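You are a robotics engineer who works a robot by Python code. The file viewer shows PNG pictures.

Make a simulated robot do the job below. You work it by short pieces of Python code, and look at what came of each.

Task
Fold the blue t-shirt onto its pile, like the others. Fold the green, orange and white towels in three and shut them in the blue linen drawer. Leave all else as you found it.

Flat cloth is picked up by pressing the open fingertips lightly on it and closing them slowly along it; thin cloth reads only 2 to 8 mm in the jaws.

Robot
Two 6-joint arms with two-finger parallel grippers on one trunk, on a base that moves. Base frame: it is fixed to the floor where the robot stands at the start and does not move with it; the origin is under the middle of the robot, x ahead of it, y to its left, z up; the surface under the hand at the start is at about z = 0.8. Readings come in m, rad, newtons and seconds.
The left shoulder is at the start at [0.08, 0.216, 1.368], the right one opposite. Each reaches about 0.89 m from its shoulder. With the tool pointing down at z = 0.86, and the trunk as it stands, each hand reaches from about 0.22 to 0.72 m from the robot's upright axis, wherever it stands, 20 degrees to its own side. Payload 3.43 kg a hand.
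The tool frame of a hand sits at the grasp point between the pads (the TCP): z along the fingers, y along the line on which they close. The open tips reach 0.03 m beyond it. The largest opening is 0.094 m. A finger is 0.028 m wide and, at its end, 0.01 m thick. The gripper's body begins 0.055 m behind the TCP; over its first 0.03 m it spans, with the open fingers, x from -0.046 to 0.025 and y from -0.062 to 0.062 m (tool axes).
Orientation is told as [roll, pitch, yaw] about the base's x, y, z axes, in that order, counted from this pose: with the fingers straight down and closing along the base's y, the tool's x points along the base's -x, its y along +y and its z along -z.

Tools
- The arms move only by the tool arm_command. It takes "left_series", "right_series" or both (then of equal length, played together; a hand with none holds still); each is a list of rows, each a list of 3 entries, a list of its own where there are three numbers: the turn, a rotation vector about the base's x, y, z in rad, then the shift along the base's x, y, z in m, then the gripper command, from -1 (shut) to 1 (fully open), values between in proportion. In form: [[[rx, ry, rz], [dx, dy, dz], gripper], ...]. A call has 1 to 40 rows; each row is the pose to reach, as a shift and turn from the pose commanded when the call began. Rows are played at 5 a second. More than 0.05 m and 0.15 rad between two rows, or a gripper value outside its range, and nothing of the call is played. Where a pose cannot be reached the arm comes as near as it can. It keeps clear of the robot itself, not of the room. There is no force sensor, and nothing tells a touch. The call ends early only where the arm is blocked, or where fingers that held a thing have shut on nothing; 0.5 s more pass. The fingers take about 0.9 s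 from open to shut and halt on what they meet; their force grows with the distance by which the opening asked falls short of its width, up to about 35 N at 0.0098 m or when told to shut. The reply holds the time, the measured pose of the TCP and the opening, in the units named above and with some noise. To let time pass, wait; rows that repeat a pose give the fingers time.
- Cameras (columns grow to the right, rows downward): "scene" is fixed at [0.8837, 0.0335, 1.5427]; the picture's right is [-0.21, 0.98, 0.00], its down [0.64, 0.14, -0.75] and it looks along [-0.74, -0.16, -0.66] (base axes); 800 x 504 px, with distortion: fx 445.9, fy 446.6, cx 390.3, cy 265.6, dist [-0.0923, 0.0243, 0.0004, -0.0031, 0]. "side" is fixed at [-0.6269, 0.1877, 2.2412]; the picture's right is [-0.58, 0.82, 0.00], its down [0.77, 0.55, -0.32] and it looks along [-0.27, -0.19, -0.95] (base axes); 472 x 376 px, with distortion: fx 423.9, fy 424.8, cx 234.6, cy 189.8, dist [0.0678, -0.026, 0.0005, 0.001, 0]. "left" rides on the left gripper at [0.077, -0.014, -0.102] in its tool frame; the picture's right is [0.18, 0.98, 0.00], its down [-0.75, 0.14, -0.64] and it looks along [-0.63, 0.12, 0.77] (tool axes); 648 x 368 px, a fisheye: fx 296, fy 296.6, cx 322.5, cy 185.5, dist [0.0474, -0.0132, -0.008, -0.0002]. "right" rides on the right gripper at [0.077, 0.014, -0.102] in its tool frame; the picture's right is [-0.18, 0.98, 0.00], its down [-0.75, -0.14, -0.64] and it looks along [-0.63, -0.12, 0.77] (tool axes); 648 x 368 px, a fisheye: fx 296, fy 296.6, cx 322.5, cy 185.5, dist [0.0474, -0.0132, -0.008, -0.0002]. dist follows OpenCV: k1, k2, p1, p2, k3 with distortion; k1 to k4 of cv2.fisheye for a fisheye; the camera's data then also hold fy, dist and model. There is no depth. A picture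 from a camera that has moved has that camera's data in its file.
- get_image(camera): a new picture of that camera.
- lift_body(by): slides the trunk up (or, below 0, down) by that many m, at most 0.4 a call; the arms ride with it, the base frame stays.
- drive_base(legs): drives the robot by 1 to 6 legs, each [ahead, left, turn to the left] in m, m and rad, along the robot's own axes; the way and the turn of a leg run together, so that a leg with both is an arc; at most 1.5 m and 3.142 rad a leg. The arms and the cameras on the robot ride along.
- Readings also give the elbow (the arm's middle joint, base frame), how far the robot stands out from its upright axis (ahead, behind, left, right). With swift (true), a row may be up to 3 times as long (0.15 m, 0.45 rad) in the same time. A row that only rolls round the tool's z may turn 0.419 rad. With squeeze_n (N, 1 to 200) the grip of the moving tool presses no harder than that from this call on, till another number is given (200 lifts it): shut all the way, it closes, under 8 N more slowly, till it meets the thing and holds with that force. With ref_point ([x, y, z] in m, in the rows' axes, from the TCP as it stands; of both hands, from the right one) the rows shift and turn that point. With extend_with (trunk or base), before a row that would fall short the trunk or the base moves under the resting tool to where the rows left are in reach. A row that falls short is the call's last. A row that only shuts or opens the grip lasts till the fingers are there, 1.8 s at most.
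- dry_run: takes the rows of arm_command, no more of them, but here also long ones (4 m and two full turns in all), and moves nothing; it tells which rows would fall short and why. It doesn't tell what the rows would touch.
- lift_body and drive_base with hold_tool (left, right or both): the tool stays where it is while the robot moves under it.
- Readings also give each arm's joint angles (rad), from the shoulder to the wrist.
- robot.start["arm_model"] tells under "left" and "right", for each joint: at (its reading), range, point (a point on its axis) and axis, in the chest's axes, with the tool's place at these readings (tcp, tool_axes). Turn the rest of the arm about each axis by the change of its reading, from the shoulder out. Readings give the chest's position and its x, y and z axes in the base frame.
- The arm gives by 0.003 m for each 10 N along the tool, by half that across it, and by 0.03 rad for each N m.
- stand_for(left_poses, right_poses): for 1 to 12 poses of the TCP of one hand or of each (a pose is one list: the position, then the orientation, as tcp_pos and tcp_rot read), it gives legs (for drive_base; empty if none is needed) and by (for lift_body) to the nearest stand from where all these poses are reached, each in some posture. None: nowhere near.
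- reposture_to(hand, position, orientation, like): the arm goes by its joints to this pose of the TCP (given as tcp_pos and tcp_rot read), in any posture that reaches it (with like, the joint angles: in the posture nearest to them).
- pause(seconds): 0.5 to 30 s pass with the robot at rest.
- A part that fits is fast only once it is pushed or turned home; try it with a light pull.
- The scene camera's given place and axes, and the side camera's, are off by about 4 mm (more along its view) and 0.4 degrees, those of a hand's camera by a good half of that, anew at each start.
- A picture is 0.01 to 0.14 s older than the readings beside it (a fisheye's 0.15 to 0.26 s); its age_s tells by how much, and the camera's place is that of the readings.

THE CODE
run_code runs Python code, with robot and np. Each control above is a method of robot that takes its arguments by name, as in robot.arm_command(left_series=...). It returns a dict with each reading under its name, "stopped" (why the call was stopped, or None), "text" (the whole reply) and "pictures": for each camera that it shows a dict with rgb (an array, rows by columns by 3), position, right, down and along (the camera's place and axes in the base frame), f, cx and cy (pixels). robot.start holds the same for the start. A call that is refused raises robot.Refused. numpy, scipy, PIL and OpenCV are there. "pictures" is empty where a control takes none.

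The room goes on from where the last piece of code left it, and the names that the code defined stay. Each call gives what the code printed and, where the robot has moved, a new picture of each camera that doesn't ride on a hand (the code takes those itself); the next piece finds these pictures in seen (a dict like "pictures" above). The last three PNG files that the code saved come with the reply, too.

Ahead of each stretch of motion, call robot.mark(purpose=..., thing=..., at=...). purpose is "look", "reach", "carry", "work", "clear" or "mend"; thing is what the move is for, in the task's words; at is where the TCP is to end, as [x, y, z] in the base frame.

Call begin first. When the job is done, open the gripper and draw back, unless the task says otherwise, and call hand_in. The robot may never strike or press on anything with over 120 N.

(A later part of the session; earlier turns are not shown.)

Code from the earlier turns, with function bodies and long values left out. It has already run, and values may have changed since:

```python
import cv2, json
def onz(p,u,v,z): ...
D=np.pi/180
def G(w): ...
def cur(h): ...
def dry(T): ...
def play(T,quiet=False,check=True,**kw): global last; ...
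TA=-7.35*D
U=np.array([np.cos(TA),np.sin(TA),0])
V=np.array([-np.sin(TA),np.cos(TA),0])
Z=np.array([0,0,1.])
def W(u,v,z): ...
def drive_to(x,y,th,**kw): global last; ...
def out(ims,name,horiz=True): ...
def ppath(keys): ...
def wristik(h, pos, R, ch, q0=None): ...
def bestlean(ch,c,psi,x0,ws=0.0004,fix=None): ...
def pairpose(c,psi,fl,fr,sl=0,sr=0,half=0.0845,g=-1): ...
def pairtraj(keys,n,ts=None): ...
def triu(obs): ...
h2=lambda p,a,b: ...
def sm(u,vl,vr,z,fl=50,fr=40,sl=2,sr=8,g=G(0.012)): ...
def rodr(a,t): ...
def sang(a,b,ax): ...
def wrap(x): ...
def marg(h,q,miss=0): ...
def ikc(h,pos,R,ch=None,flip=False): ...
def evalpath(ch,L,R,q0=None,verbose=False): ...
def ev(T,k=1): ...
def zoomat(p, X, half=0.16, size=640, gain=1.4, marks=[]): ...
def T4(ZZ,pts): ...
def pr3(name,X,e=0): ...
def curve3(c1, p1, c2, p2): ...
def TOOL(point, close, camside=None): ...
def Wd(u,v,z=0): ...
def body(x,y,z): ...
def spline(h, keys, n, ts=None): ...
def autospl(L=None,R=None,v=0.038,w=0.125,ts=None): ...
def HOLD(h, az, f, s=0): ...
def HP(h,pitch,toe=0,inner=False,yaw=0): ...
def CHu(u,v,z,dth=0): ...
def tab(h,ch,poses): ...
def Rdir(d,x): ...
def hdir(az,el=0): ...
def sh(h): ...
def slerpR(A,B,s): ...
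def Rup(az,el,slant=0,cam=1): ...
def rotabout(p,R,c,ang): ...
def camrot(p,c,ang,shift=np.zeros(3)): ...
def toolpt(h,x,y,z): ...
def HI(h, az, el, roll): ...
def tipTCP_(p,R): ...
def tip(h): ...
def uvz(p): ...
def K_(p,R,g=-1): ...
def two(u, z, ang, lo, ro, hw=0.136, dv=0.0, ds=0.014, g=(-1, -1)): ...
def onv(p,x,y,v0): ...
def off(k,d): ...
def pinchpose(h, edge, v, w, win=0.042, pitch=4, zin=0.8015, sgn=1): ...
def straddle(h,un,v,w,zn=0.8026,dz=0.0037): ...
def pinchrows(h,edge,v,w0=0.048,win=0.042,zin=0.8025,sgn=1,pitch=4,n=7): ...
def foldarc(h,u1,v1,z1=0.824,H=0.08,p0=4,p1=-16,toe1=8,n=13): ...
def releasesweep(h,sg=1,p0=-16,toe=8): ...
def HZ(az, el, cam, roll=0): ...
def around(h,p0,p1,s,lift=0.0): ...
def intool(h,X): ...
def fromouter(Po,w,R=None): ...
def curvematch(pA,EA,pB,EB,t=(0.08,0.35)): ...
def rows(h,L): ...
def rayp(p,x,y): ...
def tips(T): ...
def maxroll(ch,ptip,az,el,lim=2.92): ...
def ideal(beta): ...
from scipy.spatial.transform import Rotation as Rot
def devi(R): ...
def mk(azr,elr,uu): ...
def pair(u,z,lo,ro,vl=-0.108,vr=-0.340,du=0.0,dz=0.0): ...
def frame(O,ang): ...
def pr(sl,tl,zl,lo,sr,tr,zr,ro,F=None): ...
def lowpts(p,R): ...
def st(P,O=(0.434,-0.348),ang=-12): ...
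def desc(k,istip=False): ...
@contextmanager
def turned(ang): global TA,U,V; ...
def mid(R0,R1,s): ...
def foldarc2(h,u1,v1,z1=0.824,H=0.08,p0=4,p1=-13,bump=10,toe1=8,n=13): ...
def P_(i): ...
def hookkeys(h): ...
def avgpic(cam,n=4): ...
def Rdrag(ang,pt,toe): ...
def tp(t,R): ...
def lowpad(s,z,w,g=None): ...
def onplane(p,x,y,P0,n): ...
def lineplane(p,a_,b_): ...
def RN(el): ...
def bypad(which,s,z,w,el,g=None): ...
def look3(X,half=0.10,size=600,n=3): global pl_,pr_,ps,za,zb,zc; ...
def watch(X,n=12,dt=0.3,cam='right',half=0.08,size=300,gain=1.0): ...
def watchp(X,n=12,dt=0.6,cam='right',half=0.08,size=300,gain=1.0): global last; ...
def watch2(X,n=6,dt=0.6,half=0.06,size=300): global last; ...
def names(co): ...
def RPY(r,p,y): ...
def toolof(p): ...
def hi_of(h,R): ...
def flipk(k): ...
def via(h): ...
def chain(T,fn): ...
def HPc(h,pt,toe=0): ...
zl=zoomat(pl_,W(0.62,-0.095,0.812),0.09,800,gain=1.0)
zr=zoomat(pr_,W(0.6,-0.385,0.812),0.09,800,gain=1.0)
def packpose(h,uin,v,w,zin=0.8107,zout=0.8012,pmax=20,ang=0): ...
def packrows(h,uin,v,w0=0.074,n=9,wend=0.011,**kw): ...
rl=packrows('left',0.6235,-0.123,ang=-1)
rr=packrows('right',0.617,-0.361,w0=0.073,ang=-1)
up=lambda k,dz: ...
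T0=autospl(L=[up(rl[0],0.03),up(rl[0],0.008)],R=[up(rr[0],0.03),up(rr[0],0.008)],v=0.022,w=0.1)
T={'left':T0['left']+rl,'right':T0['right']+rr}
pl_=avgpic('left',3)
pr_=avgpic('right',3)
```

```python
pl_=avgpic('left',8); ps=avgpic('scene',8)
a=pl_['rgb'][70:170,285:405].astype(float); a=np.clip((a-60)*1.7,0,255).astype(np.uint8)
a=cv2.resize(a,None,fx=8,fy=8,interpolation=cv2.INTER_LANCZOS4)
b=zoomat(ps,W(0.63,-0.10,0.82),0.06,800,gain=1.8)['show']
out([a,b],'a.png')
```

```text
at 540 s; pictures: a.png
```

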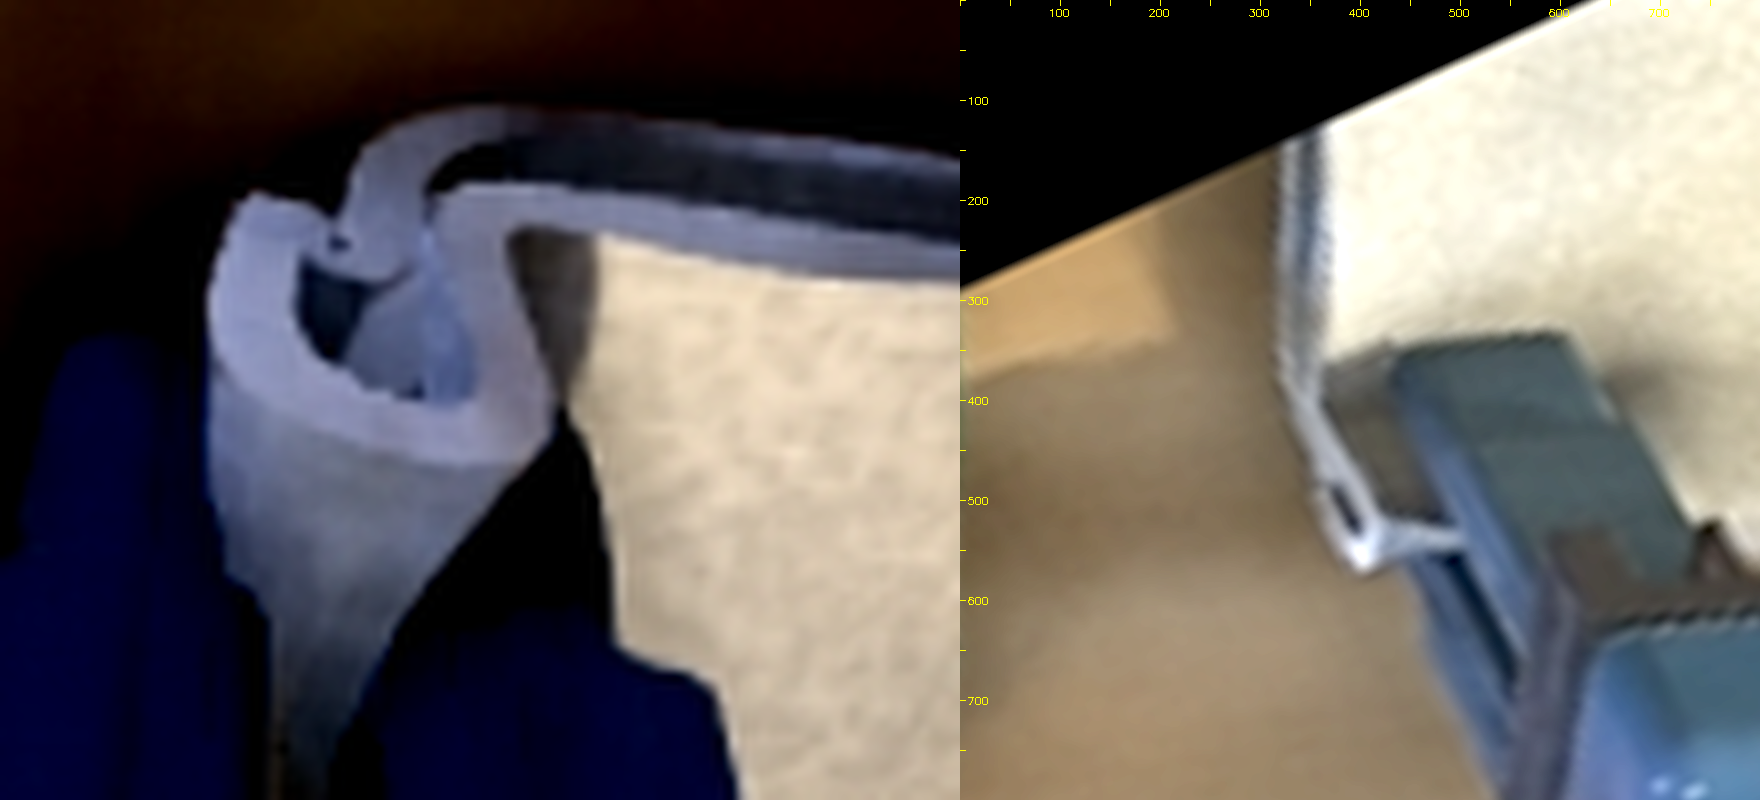

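```python
tl,tr_=tip('left'),tip('right'); sp=(tl-tr_); print(uvz(tl),uvz(tr_),np.linalg.norm(sp))
def pairk(u_,vc_,z_,pt,half=0.1188,ang=0):
    e2=Rot.from_rotvec(Z*ang*D).apply(V); c=W(u_,vc_,z_)
    return K_(c+e2*half,HP('left',pt,0,False,ang)),K_(c-e2*half,HP('right',pt,0,True,ang))
def pairT(keys,v=0.025,w=0.1,half=0.1188):
    ks=[pairk(*k[:4],half=half,ang=(k[4] if len(k)>4 else 0)) for k in keys]
    return autospl(L=[k[0] for k in ks],R=[k[1] for k in ks],v=v,w=w)
T=pairT([(0.619,-0.242,0.84,22,-1.4),(0.645,-0.242,0.89,27,-1),(0.672,-0.242,0.93,30,-0.5),(0.67,-0.242,0.962,32,0)],v=0.018)
print(ev(T),dry(T))
robot.mark(purpose='carry',thing='folded white towel into the drawer',at=[float(x) for x in W(0.25,0.176,0.70)])
play(T)
pl_=avgpic('left',3); pr_=avgpic('right',3); ps=avgpic('scene',3)
out([np.hstack([pl_['rgb'],pr_['rgb']])],'b.png')
out([zoomat(pl_,W(0.69,-0.10,0.91),0.09,800,gain=1.0)['show'],zoomat(ps,W(0.68,-0.24,0.91),0.17,800,gain=1.6)['show']],'a.png')
```

```text
[ 0.618 -0.123  0.809] [ 0.612 -0.361  0.809] 0.23808874395905405
10 rows err 0.000 marg 0.56 gap 0.085 env 0.086 table every row is in reach
t 542.4 stopped None base [-0.124, -0.1916, -0.128] chest z 1.3122
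  left [0.6342, -0.2062, 0.9868] [ 31.9   0.1 -97.5] w 0.0101 q [-0.236, 0.752, 0.0, 1.215, -0.124, -1.422, -1.356] err [ 1.2 -0.3 -0.6]
  right [0.6041, -0.4412, 0.9866] [ 31.9   0.  -97.5] w 0.0129 q [-0.103, 0.712, 0.0, 1.288, -0.056, -1.447, 1.669] err [ 1.5  0.3 -0.8]
at 543 s; pictures: scene, side, b.png, a.png
```

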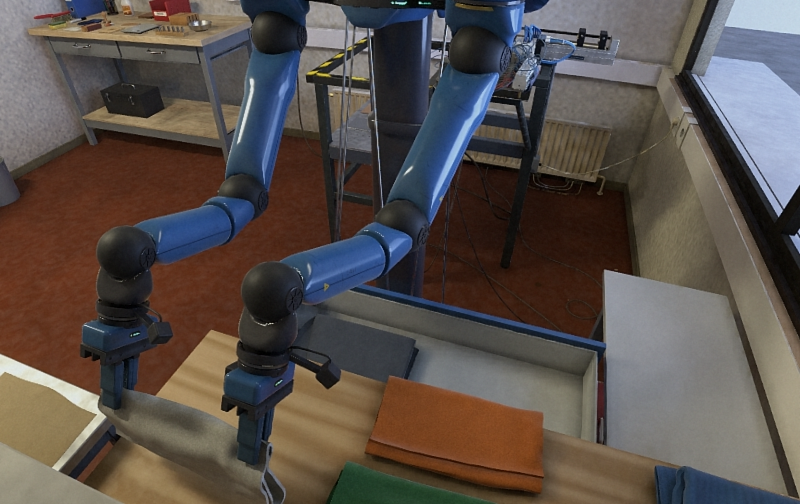

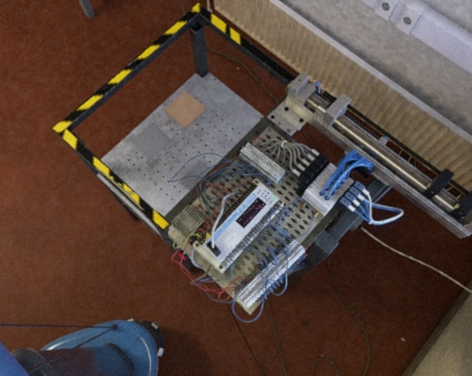

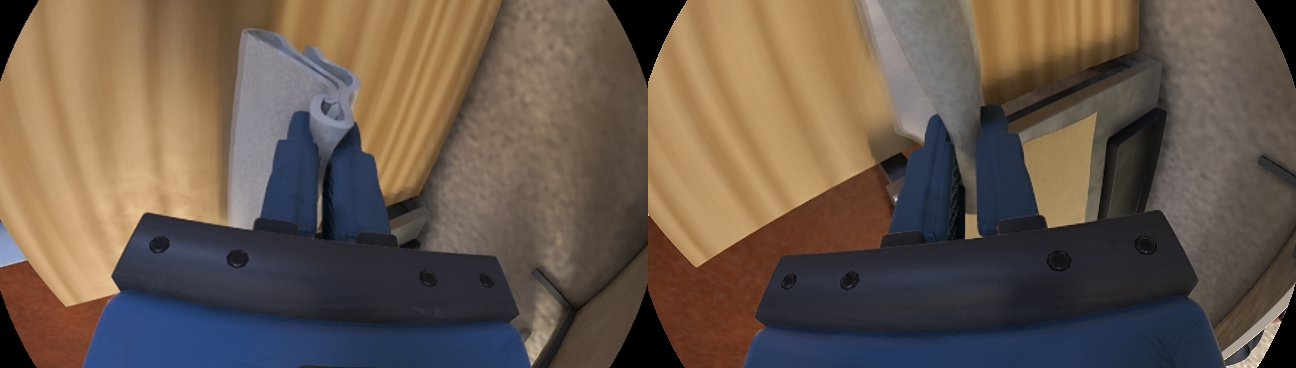

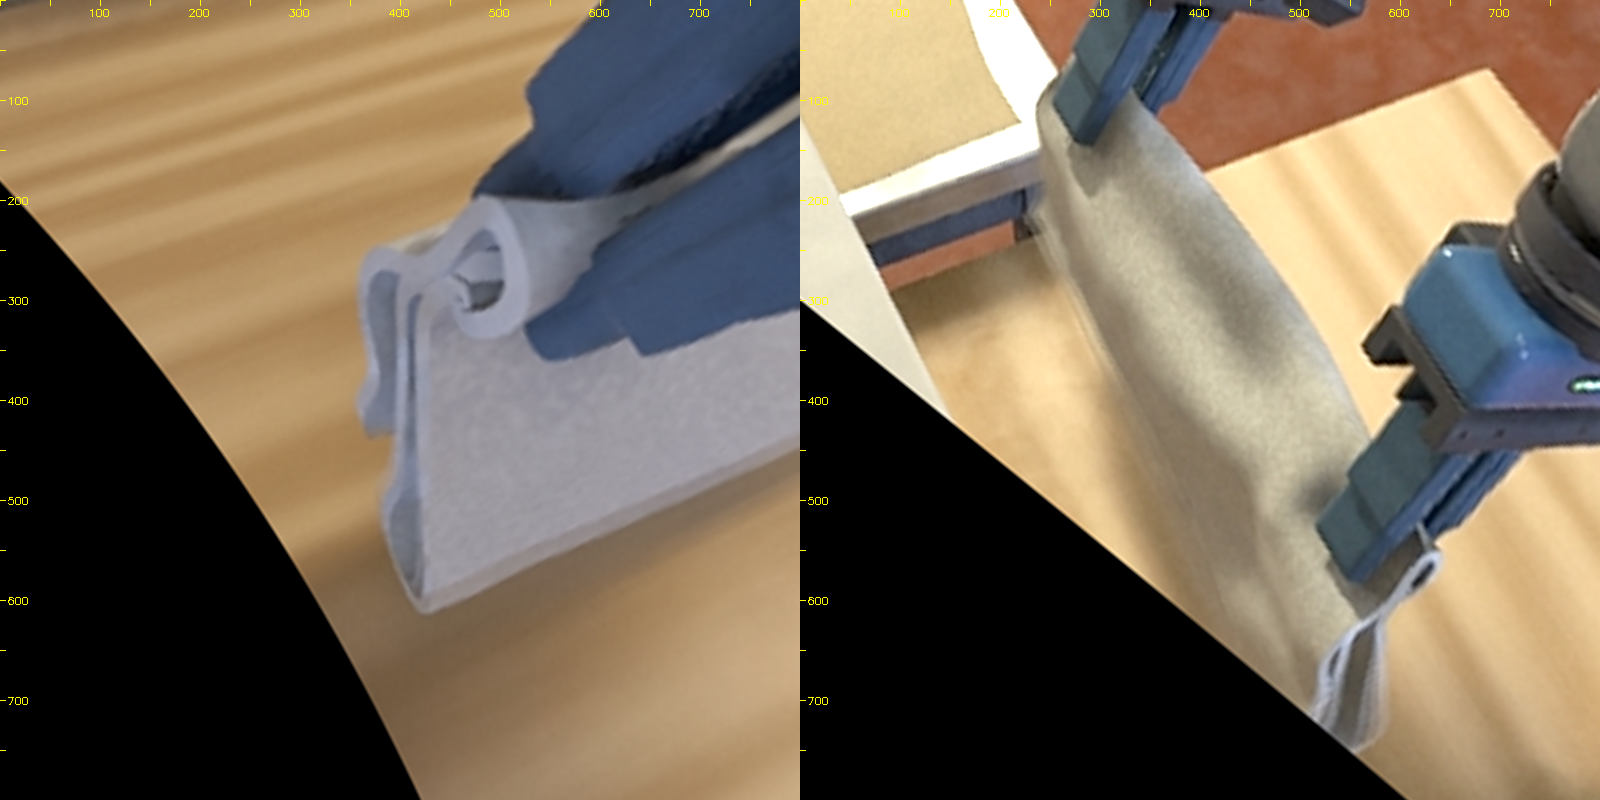

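```python
zl=zoomat(pl_,W(0.69,-0.10,0.91),0.09,800,gain=1.0)
print('bottom',uvz(onv(zl,425,612,-0.093)),'T end',uvz(onv(zl,370,435,-0.097)),'tip',uvz(tip('left')))
T=pairT([(0.56,-0.242,0.962,34),(0.42,-0.228,0.955,35),(0.335,-0.17,0.935,33),(0.31,-0.089,0.915,31)],v=0.026)
print(ev(T),dry(T))
play(T)
p=W(-0.10,0.06,0)
drive_to(p[0],p[1],TA)
print(uvz(tip('left')),uvz(tip('right')))
pl_=avgpic('left',2); pr_=avgpic('right',2); ps=avgpic('scene',2)
out([np.hstack([pl_['rgb'],pr_['rgb']])],'b.png')
```

```text
bottom [ 0.663 -0.093  0.853] T end [ 0.7   -0.097  0.884] tip [ 0.67  -0.123  0.962]
18 rows err 0.000 marg 0.06 gap 0.085 env 0.182 side every row is in reach
t 548.9 stopped None base [-0.124, -0.1916, -0.128] chest z 1.3122
  left [0.2979, -0.0081, 0.9402] [ 31.2   0.2 -97.4] w 0.0097 q [0.08, -0.283, 0.0, 2.501, 0.04, -1.674, -1.639] err [ 2.   0.  -0.5]
  right [0.2664, -0.2436, 0.9399] [ 31.1  -0.2 -97.4] w 0.0129 q [-0.794, -0.035, 0.0, 2.271, -0.393, -1.817, 2.187] err [ 0.9  0.2 -0.8]
t 551.2 stopped None base [-0.0903, 0.073, -0.124] chest z 1.3122
  left [0.3294, 0.2532, 0.9406] [ 31.    0.  -97.4] w 0.0097 q [0.087, -0.279, 0.0, 2.499, 0.047, -1.681, -1.641] err [0. 0. 0.]
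  right [0.2979, 0.0173, 0.9399] [ 31.2   0.  -97.4] w 0.0129 q [-0.792, -0.037, 0.0, 2.271, -0.391, -1.817, 2.187] err [0. 0. 0.]
[0.31  0.293 0.915] [0.309 0.055 0.914]
at 551 s; pictures: scene, side, b.png
```

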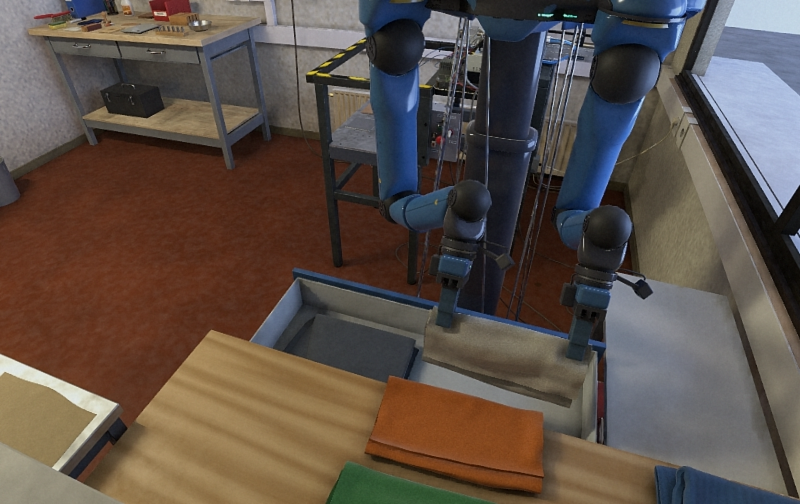

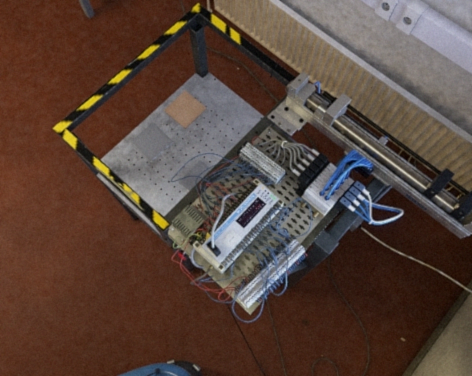

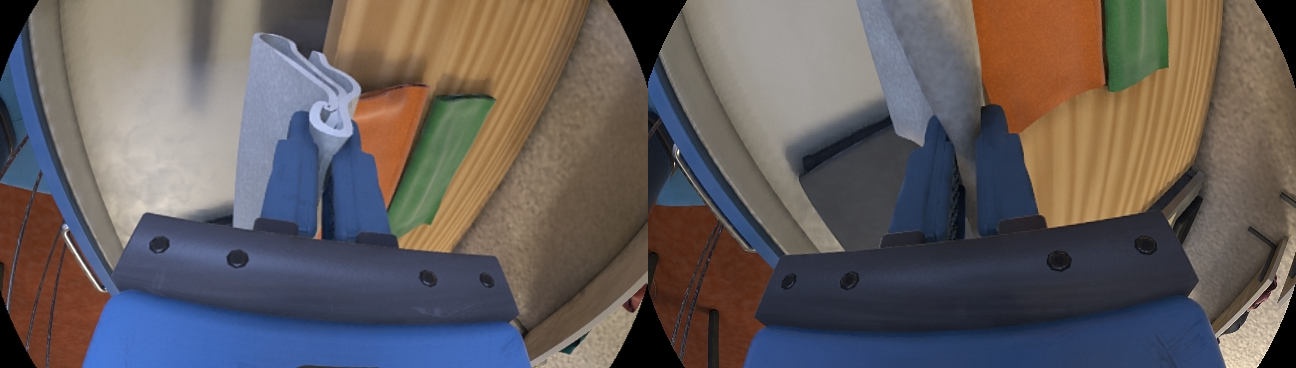

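```python
pl_=avgpic('left',3); pr_=avgpic('right',4)
print('bottom',uvz(onv(pl_,259,33,0.323)),'T end',uvz(onv(pl_,315,50,0.319)),'bulge',uvz(onv(pl_,360,85,0.319)))
za=zoomat(pr_,W(0.16,0.0,0.69),0.10,800,gain=1.3,marks=[W(0.135,v_,z_) for v_ in (-0.03,0.05) for z_ in (0.655,0.665,0.753)])
zb=zoomat(pl_,W(0.16,0.26,0.69),0.10,800,gain=1.3,marks=[W(0.135,v_,z_) for v_ in (0.22,0.3) for z_ in (0.655,0.665,0.753)])
out([zb['show'],za['show']],'a.png')
print(uvz(np.array(pl_['position'])),uvz(np.array(pr_['position'])))
```

```text
bottom [0.31  0.323 0.815] T end [0.341 0.319 0.845] bulge [0.333 0.319 0.907]
[0.23  0.371 1.021] [0.253 0.131 1.034]
at 551 s; pictures: a.png
```

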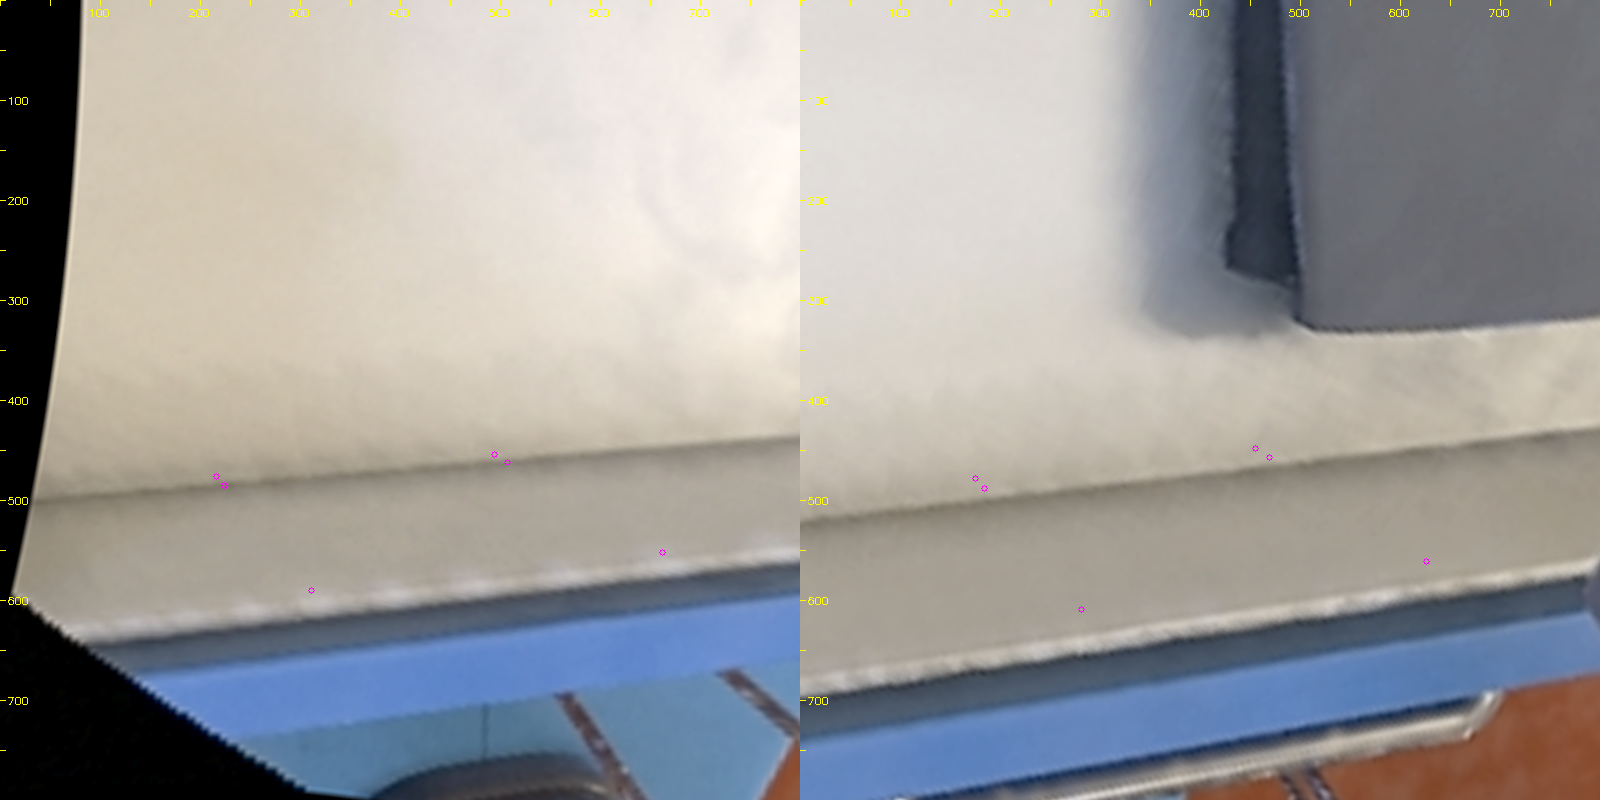

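```python
vcD=0.174
T=pairT([(0.322,vcD,0.85,31),(0.343,vcD,0.797,29),(0.353,vcD,0.775,28),(0.335,vcD,0.757,25),(0.305,vcD,0.74,20),(0.27,vcD,0.717,14),(0.247,vcD,0.696,9),(0.237,vcD,0.682,7)],v=0.014)
print(ev(T),dry(T))
for k in T['left'][-6:]: print(uvz(k[0]+k[1]@np.array([0,-0.062,-0.055])),uvz(k[0]+k[1]@np.array([0,-0.062,-0.085])),uvz(k[0]+k[1]@np.array([0.115,0,-0.09])))
robot.mark(purpose='carry',thing='folded white towel into the drawer',at=[float(x) for x in T['left'][-1][0]])
play(T)
pl_=avgpic('left',3); pr_=avgpic('right',3); ps=avgpic('scene',2)
out([np.hstack([pl_['rgb'],pr_['rgb']])],'b.png')
out([zoomat(pl_,W(0.27,0.32,0.68),0.10,800,gain=1.0)['show'],zoomat(ps,W(0.27,0.17,0.69),0.2,800,gain=1.6)['show']],'a.png')
```

```text
21 rows err 0.000 marg 0.10 gap 0.085 env 0.032 cart every row is in reach
[0.206 0.293 0.793] [0.196 0.293 0.822] [0.254 0.408 0.845]
[0.196 0.293 0.788] [0.188 0.293 0.817] [0.246 0.408 0.839]
[0.186 0.293 0.783] [0.18  0.293 0.812] [0.239 0.408 0.831]
[0.178 0.293 0.776] [0.172 0.293 0.806] [0.232 0.408 0.822]
[0.171 0.293 0.768] [0.166 0.293 0.798] [0.227 0.408 0.812]
[0.165 0.293 0.759] [0.161 0.293 0.789] [0.222 0.408 0.801]
t 556.0 stopped None base [-0.0902, 0.0733, -0.124] chest z 1.3122
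  left [0.2693, 0.2623, 0.7113] [  6.8   0.1 -97.5] w 0.0097 q [0.073, -0.339, 0.0, 1.89, 0.007, -1.433, -1.648] err [ 0.4  1.8 -0.5]
  right [0.2388, 0.0266, 0.7119] [  6.8   0.1 -97.2] w 0.0125 q [-0.74, -0.12, 0.0, 1.705, -0.079, -1.496, 2.311] err [0.3 1.7 0.1]
at 556 s; pictures: scene, side, b.png, a.png
```

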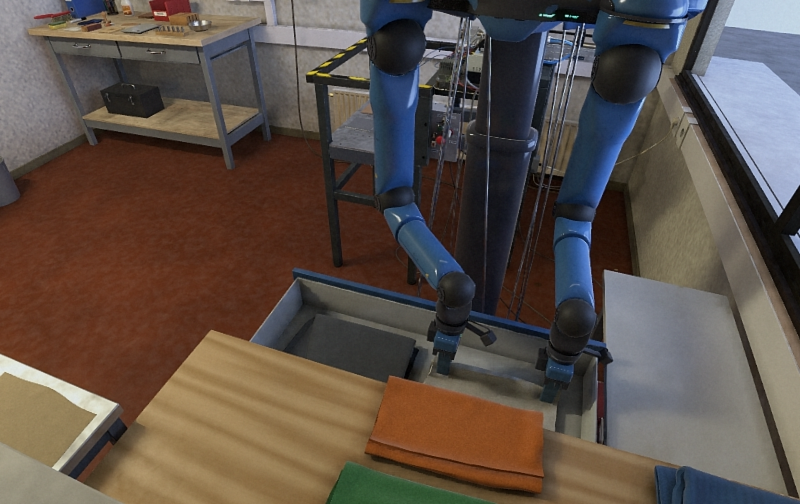

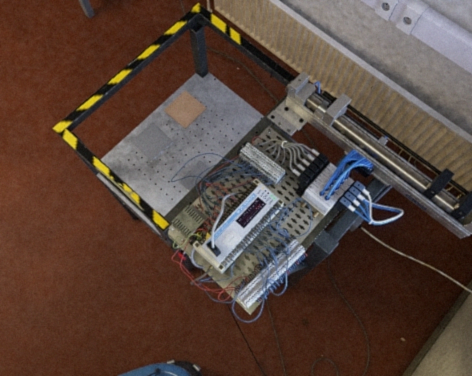

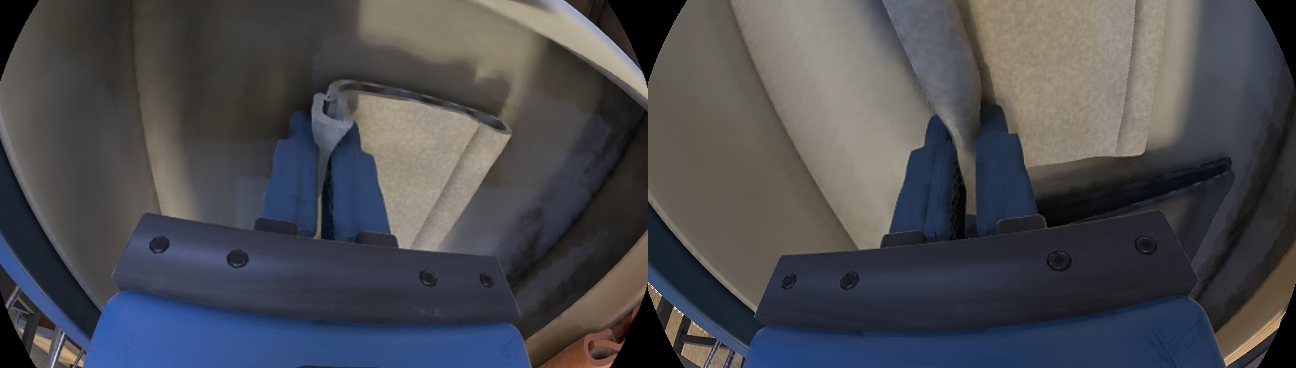

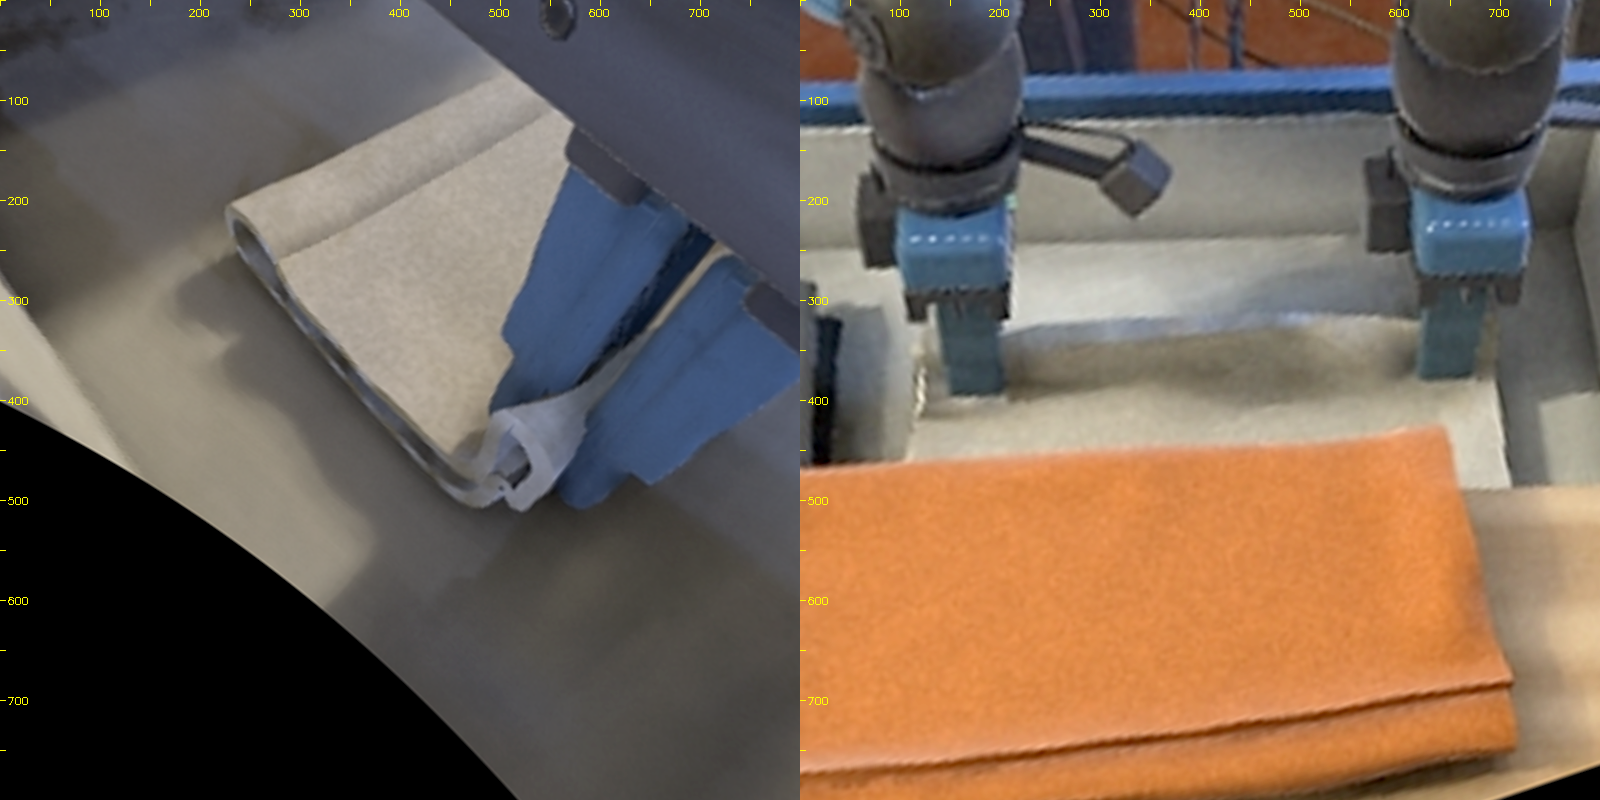

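```python
def opening(h,steps):
    t0=tip(h); Rc=cur(h)[1]
    return [K_(t0+U*du+Z*dz,Rc,G(w_)) for du,dz,w_ in steps]
steps=[(-0.002,0,0.024),(-0.007,0.001,0.044),(-0.011,0.002,0.066),(-0.012,0.003,0.086),(-0.012,0.003,0.088)]
T={h:opening(h,steps) for h in ('left','right')}
robot.mark(purpose='clear',thing='folded white towel',at=[float(x) for x in T['left'][-1][0]])
play(T)
pl_=avgpic('left',3); pr_=avgpic('right',3); ps=avgpic('scene',2)
out([np.hstack([pl_['rgb'],pr_['rgb']])],'b.png')
out([zoomat(pl_,W(0.25,0.32,0.68),0.10,800,gain=1.2)['show'],zoomat(ps,W(0.27,0.17,0.69),0.2,800,gain=1.6)['show']],'a.png')
```

```text
t 558.5 stopped None base [-0.0902, 0.0733, -0.124] chest z 1.3122
  left [0.2575, 0.2632, 0.7148] [  7.2  -0.1 -97.4] w 0.0877 q [0.079, -0.377, 0.0, 1.929, 0.012, -1.428, -1.653] err [0.5 1.1 0. ]
  right [0.2269, 0.0283, 0.7148] [  7.    0.  -97.2] w 0.0881 q [-0.77, -0.145, 0.0, 1.738, -0.086, -1.504, 2.34] err [0.3 1.9 0. ]
at 559 s; pictures: scene, side, b.png, a.png
```

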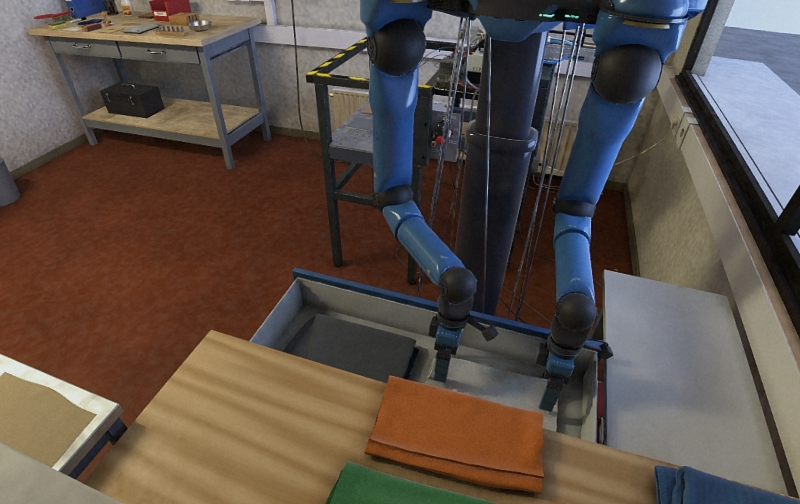

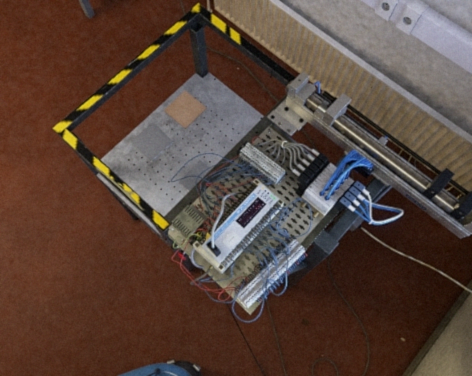

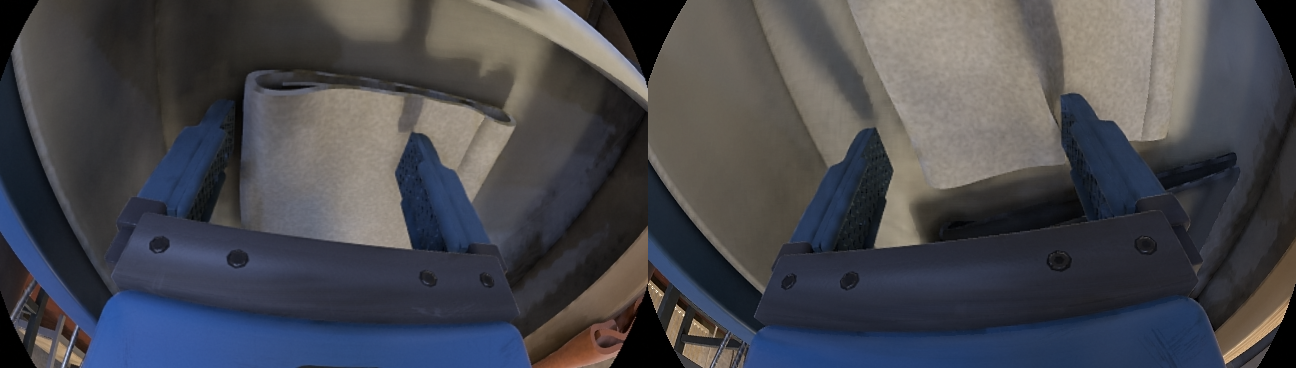

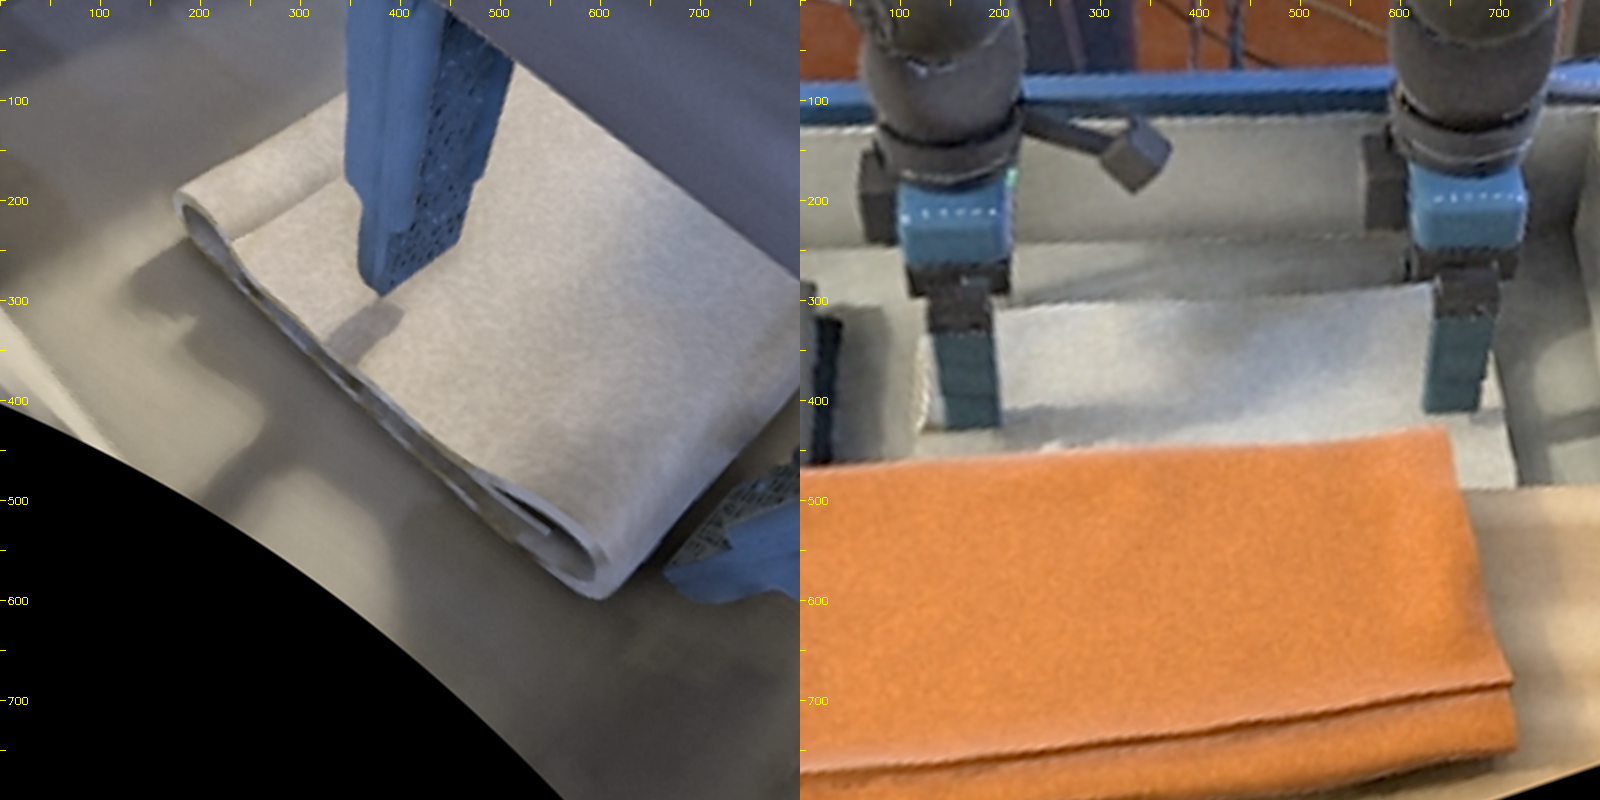

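```python
zo0=zoomat(pl_,W(0.40,0.275,0.812),0.04,600,gain=1.3)
print('white nose',uvz(onv(pl_,245,75,0.325)),'far',uvz(onv(pl_,514,122,0.325)),'bottom',uvz(onv(pl_,290,70,0.326)))
KL=[K_(W(0.232,0.293,0.735),HPc('left',9),G(0.08)),K_(W(0.26,0.28,0.81),HPc('left',14),G(0.076)),K_(W(0.335,0.252,0.868),HPc('left',16),G(0.074)),K_(W(0.385,0.243,0.868),HPc('left',14),G(0.074))]
KR=[K_(W(0.232,0.055,0.735),HPc('right',9),G(0.08)),K_(W(0.26,0.043,0.81),HPc('right',14),G(0.076)),K_(W(0.345,0.015,0.868),HPc('right',16),G(0.074)),K_(W(0.395,0.006,0.868),HPc('right',14),G(0.074))]
T=autospl(L=KL,R=KR,v=0.03,w=0.1); print(ev(T),dry(T))
for k in T['left']:
    w_=(k[2]+1)/2*0.094; print(uvz(k[0]+k[1]@np.array([0,-w_/2,0.03])),uvz(k[0]+k[1]@np.array([0,w_/2+0.01,0.03])))
out([zo0['show']],'a.png')
```

```text
white nose [0.185 0.325 0.689] far [0.337 0.325 0.691] bottom [0.205 0.326 0.679]
10 rows err 0.000 marg 0.10 gap 0.084 env 0.052 cart every row is in reach
[0.187 0.293 0.708] [0.28  0.293 0.721]
[0.194 0.293 0.736] [0.283 0.293 0.75 ]
[0.204 0.289 0.764] [0.29  0.289 0.781]
[0.216 0.283 0.79 ] [0.3   0.283 0.809]
[0.23  0.277 0.811] [0.313 0.277 0.832]
[0.248 0.269 0.832] [0.331 0.269 0.853]
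[0.27  0.261 0.849] [0.352 0.261 0.871]
[0.295 0.253 0.858] [0.376 0.253 0.881]
[0.32  0.248 0.858] [0.401 0.248 0.88 ]
[0.349 0.243 0.859] [0.431 0.243 0.879]
at 559 s; pictures: scene, side, a.png
```

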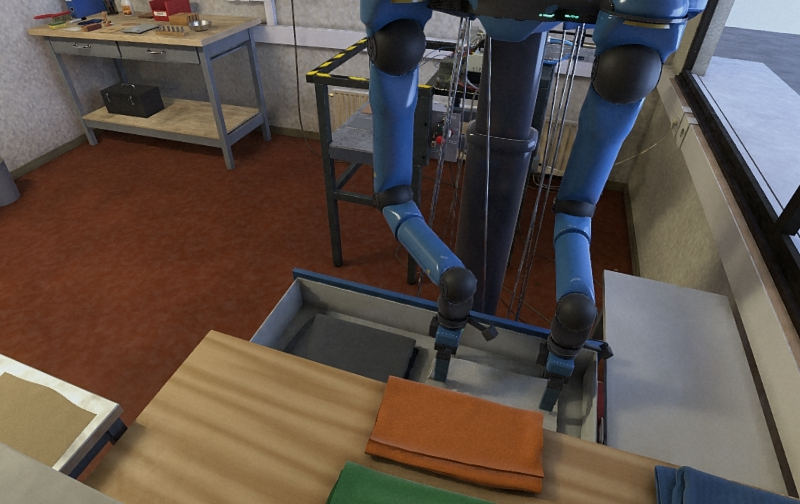

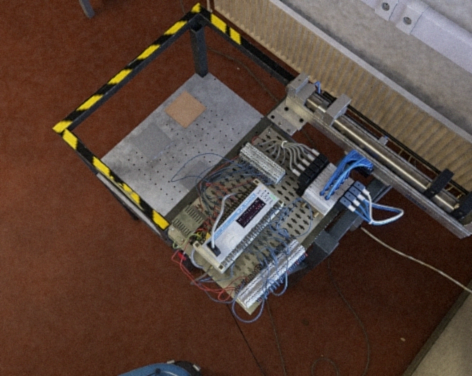

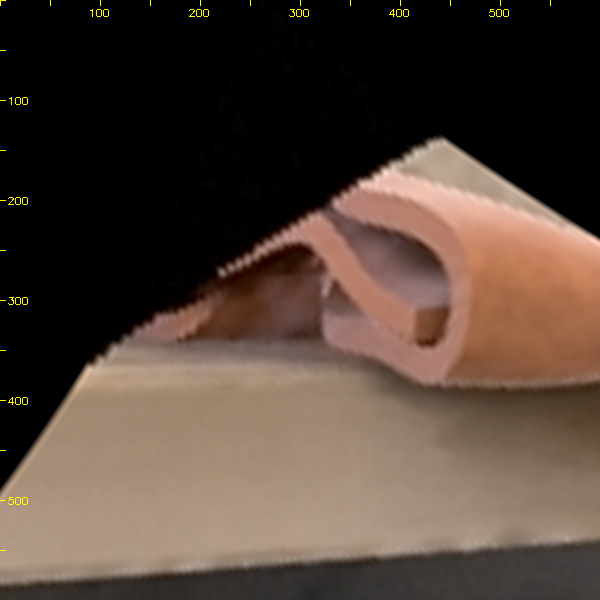

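```python
robot.mark(purpose='reach',thing='folded orange towel',at=[float(x) for x in T['left'][-1][0]])
pl_w=pl_
play(T)
pl_=avgpic('left',4); pr_=avgpic('right',3); ps=avgpic('scene',3)
out([np.hstack([pl_['rgb'],pr_['rgb']])],'b.png')
zl=zoomat(pl_,W(0.45,0.277,0.812),0.09,900,gain=1.1); zr=zoomat(pr_,W(0.44,-0.02,0.812),0.09,900,gain=1.1)
out([zl['show'],zr['show']],'a.png')
```

```text
t 561.5 stopped None base [-0.0902, 0.0733, -0.124] chest z 1.3121
  left [0.4068, 0.1932, 0.896] [ 13.9  -0.2 -97.3] w 0.0757 q [-0.094, 0.077, 0.0, 2.07, -0.019, -1.904, -1.485] err [ 1.1  0.5 -1.1]
  right [0.3864, -0.0422, 0.8971] [ 13.9  -0.2 -97.3] w 0.0741 q [-0.424, 0.187, 0.0, 1.93, -0.108, -1.894, 1.948] err [ 1.1  1.5 -0. ]
at 561 s; pictures: scene, side, b.png, a.png
```

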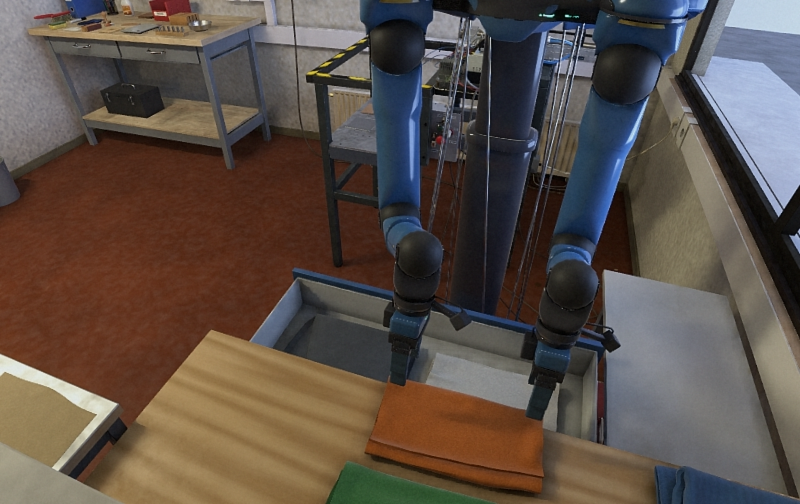

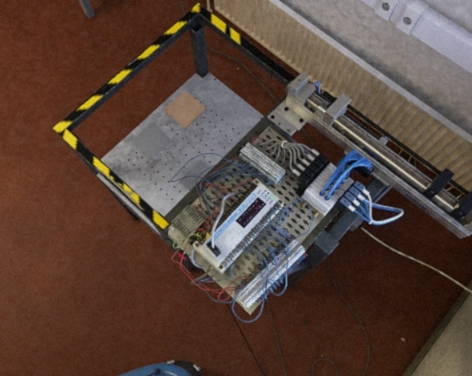

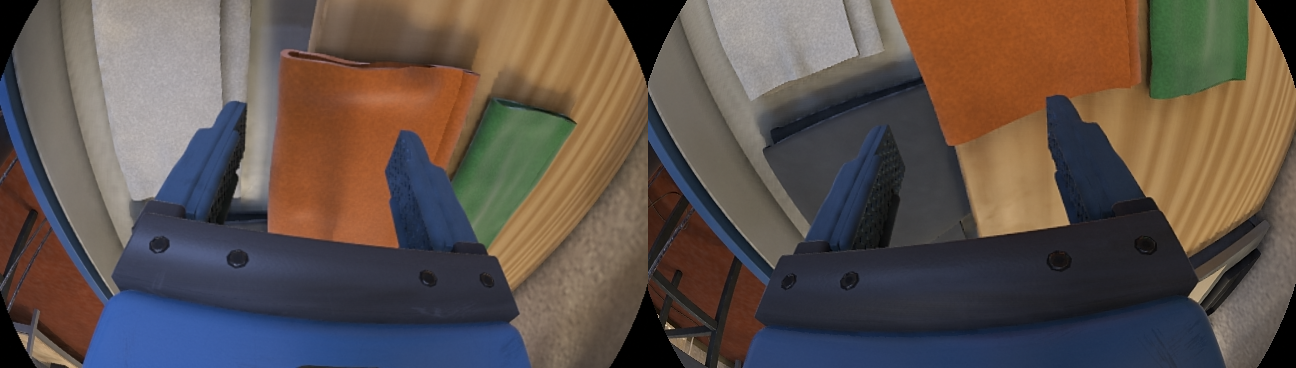

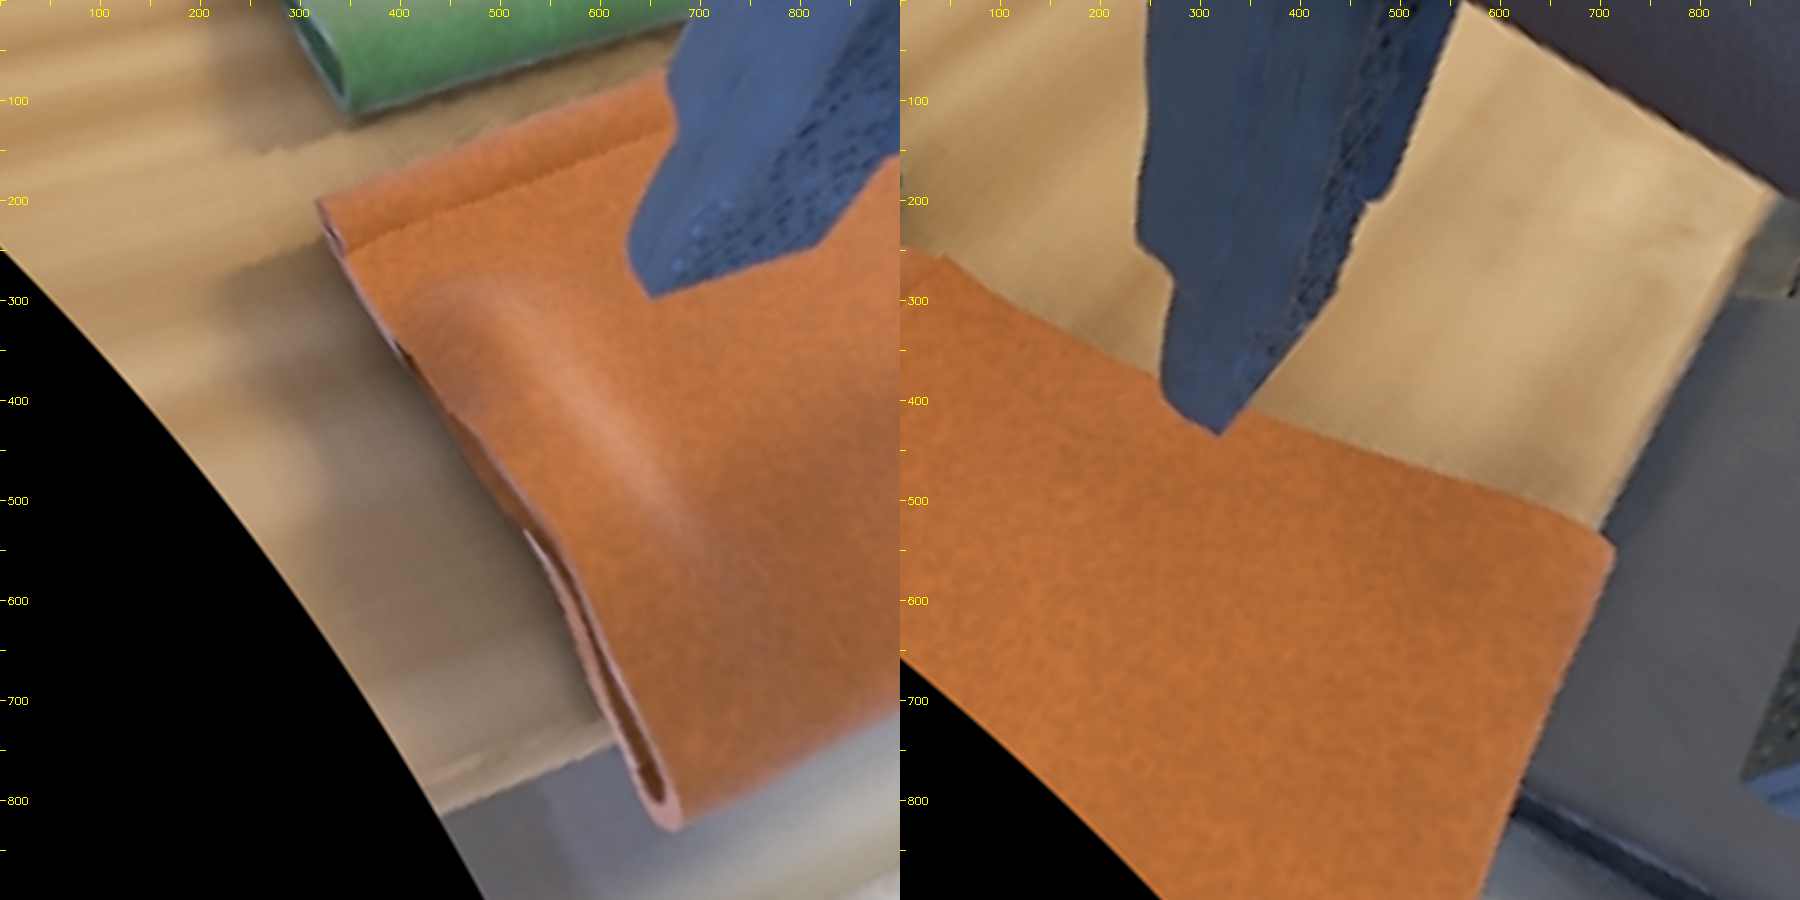

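```python
print('L nose',uvz(onz(zl,675,828,0.808)),uvz(onz(zl,895,705,0.808)),'R nose',uvz(onz(zr,715,550,0.81)),uvz(onz(zr,580,895,0.81)))
print('L far',uvz(onz(zl,317,200,0.818)),'L edge',uvz(onz(zl,600,640,0.82)),'R edge',uvz(onz(zr,420,425,0.8125)),'hump',uvz(onz(zl,590,400,0.826)))
print('table edge',uvz(onz(zl,520,775,0.8005)),uvz(onz(zr,770,410,0.8005)))
print('green nose L',uvz(onz(zl,345,118,0.806)),uvz(onz(zl,680,25,0.806)))
print('white corner',triu([(pl_w,245,75),(pl_,88,-5)]) if False else '')
print('white R nose',uvz(onz(pr_,103,100,0.68)),'R far',uvz(onz(pr_,235,53,0.68)))
```

```text
L nose [0.369 0.27  0.808] [0.373 0.223 0.808] R nose [ 0.385 -0.028  0.81 ] [0.379 0.041 0.81 ]
L far [0.521 0.281 0.818] L edge [0.399 0.27  0.82 ] R edge [ 0.448 -0.022  0.812] hump [0.442 0.252 0.826]
table edge [0.388 0.289 0.8  ] [ 0.389 -0.071  0.8  ]
green nose L [0.559 0.262 0.806] [0.561 0.162 0.806]
white corner 
white R nose [0.191 0.032 0.68 ] R far [0.351 0.026 0.68 ]
at 561 s; pictures: none, as the robot has not moved
```

```python
rl=packrows('left',0.4255,0.222,w0=0.064,n=8,ang=2.4,zout=0.803,zin=0.811); rr=packrows('right',0.4345,0.008,w0=0.064,n=8,ang=2.4,zout=0.803,zin=0.811)
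T0=autospl(L=[up(rl[0],0.028),up(rl[0],0.008)],R=[up(rr[0],0.028),up(rr[0],0.008)],v=0.02,w=0.1)
T={'left':T0['left']+rl,'right':T0['right']+rr}
print(ev(T),dry(T))
robot.mark(purpose='reach',thing='folded orange towel',at=[float(x) for x in T['left'][-1][0]])
play(T)
pl_=avgpic('left',4); pr_=avgpic('right',3); ps=avgpic('scene',3)
out([np.hstack([pl_['rgb'],pr_['rgb']])],'b.png')
out([zoomat(pl_,W(0.45,0.27,0.825),0.07,800,gain=1.2)['show'],zoomat(ps,W(0.45,0.12,0.82),0.18,800,gain=1.4)['show']],'a.png')
```

```text
14 rows err 0.000 marg 0.08 gap 0.062 env 0.078 table every row is in reach
t 564.7 stopped None base [-0.0902, 0.0733, -0.124] chest z 1.3122
  left [0.4352, 0.1673, 0.8371] [ 20.   -0.2 -95.1] w 0.0121 q [-0.159, 0.052, 0.0, 1.88, -0.065, -1.588, -1.384] err [ 0.2  0.2 -0.2]
  right [0.4171, -0.0443, 0.838] [ 20.    0.  -94.9] w 0.0113 q [-0.408, 0.152, 0.0, 1.758, -0.122, -1.583, 1.916] err [0.5 2.  0.7]
at 565 s; pictures: scene, side, b.png, a.png
```

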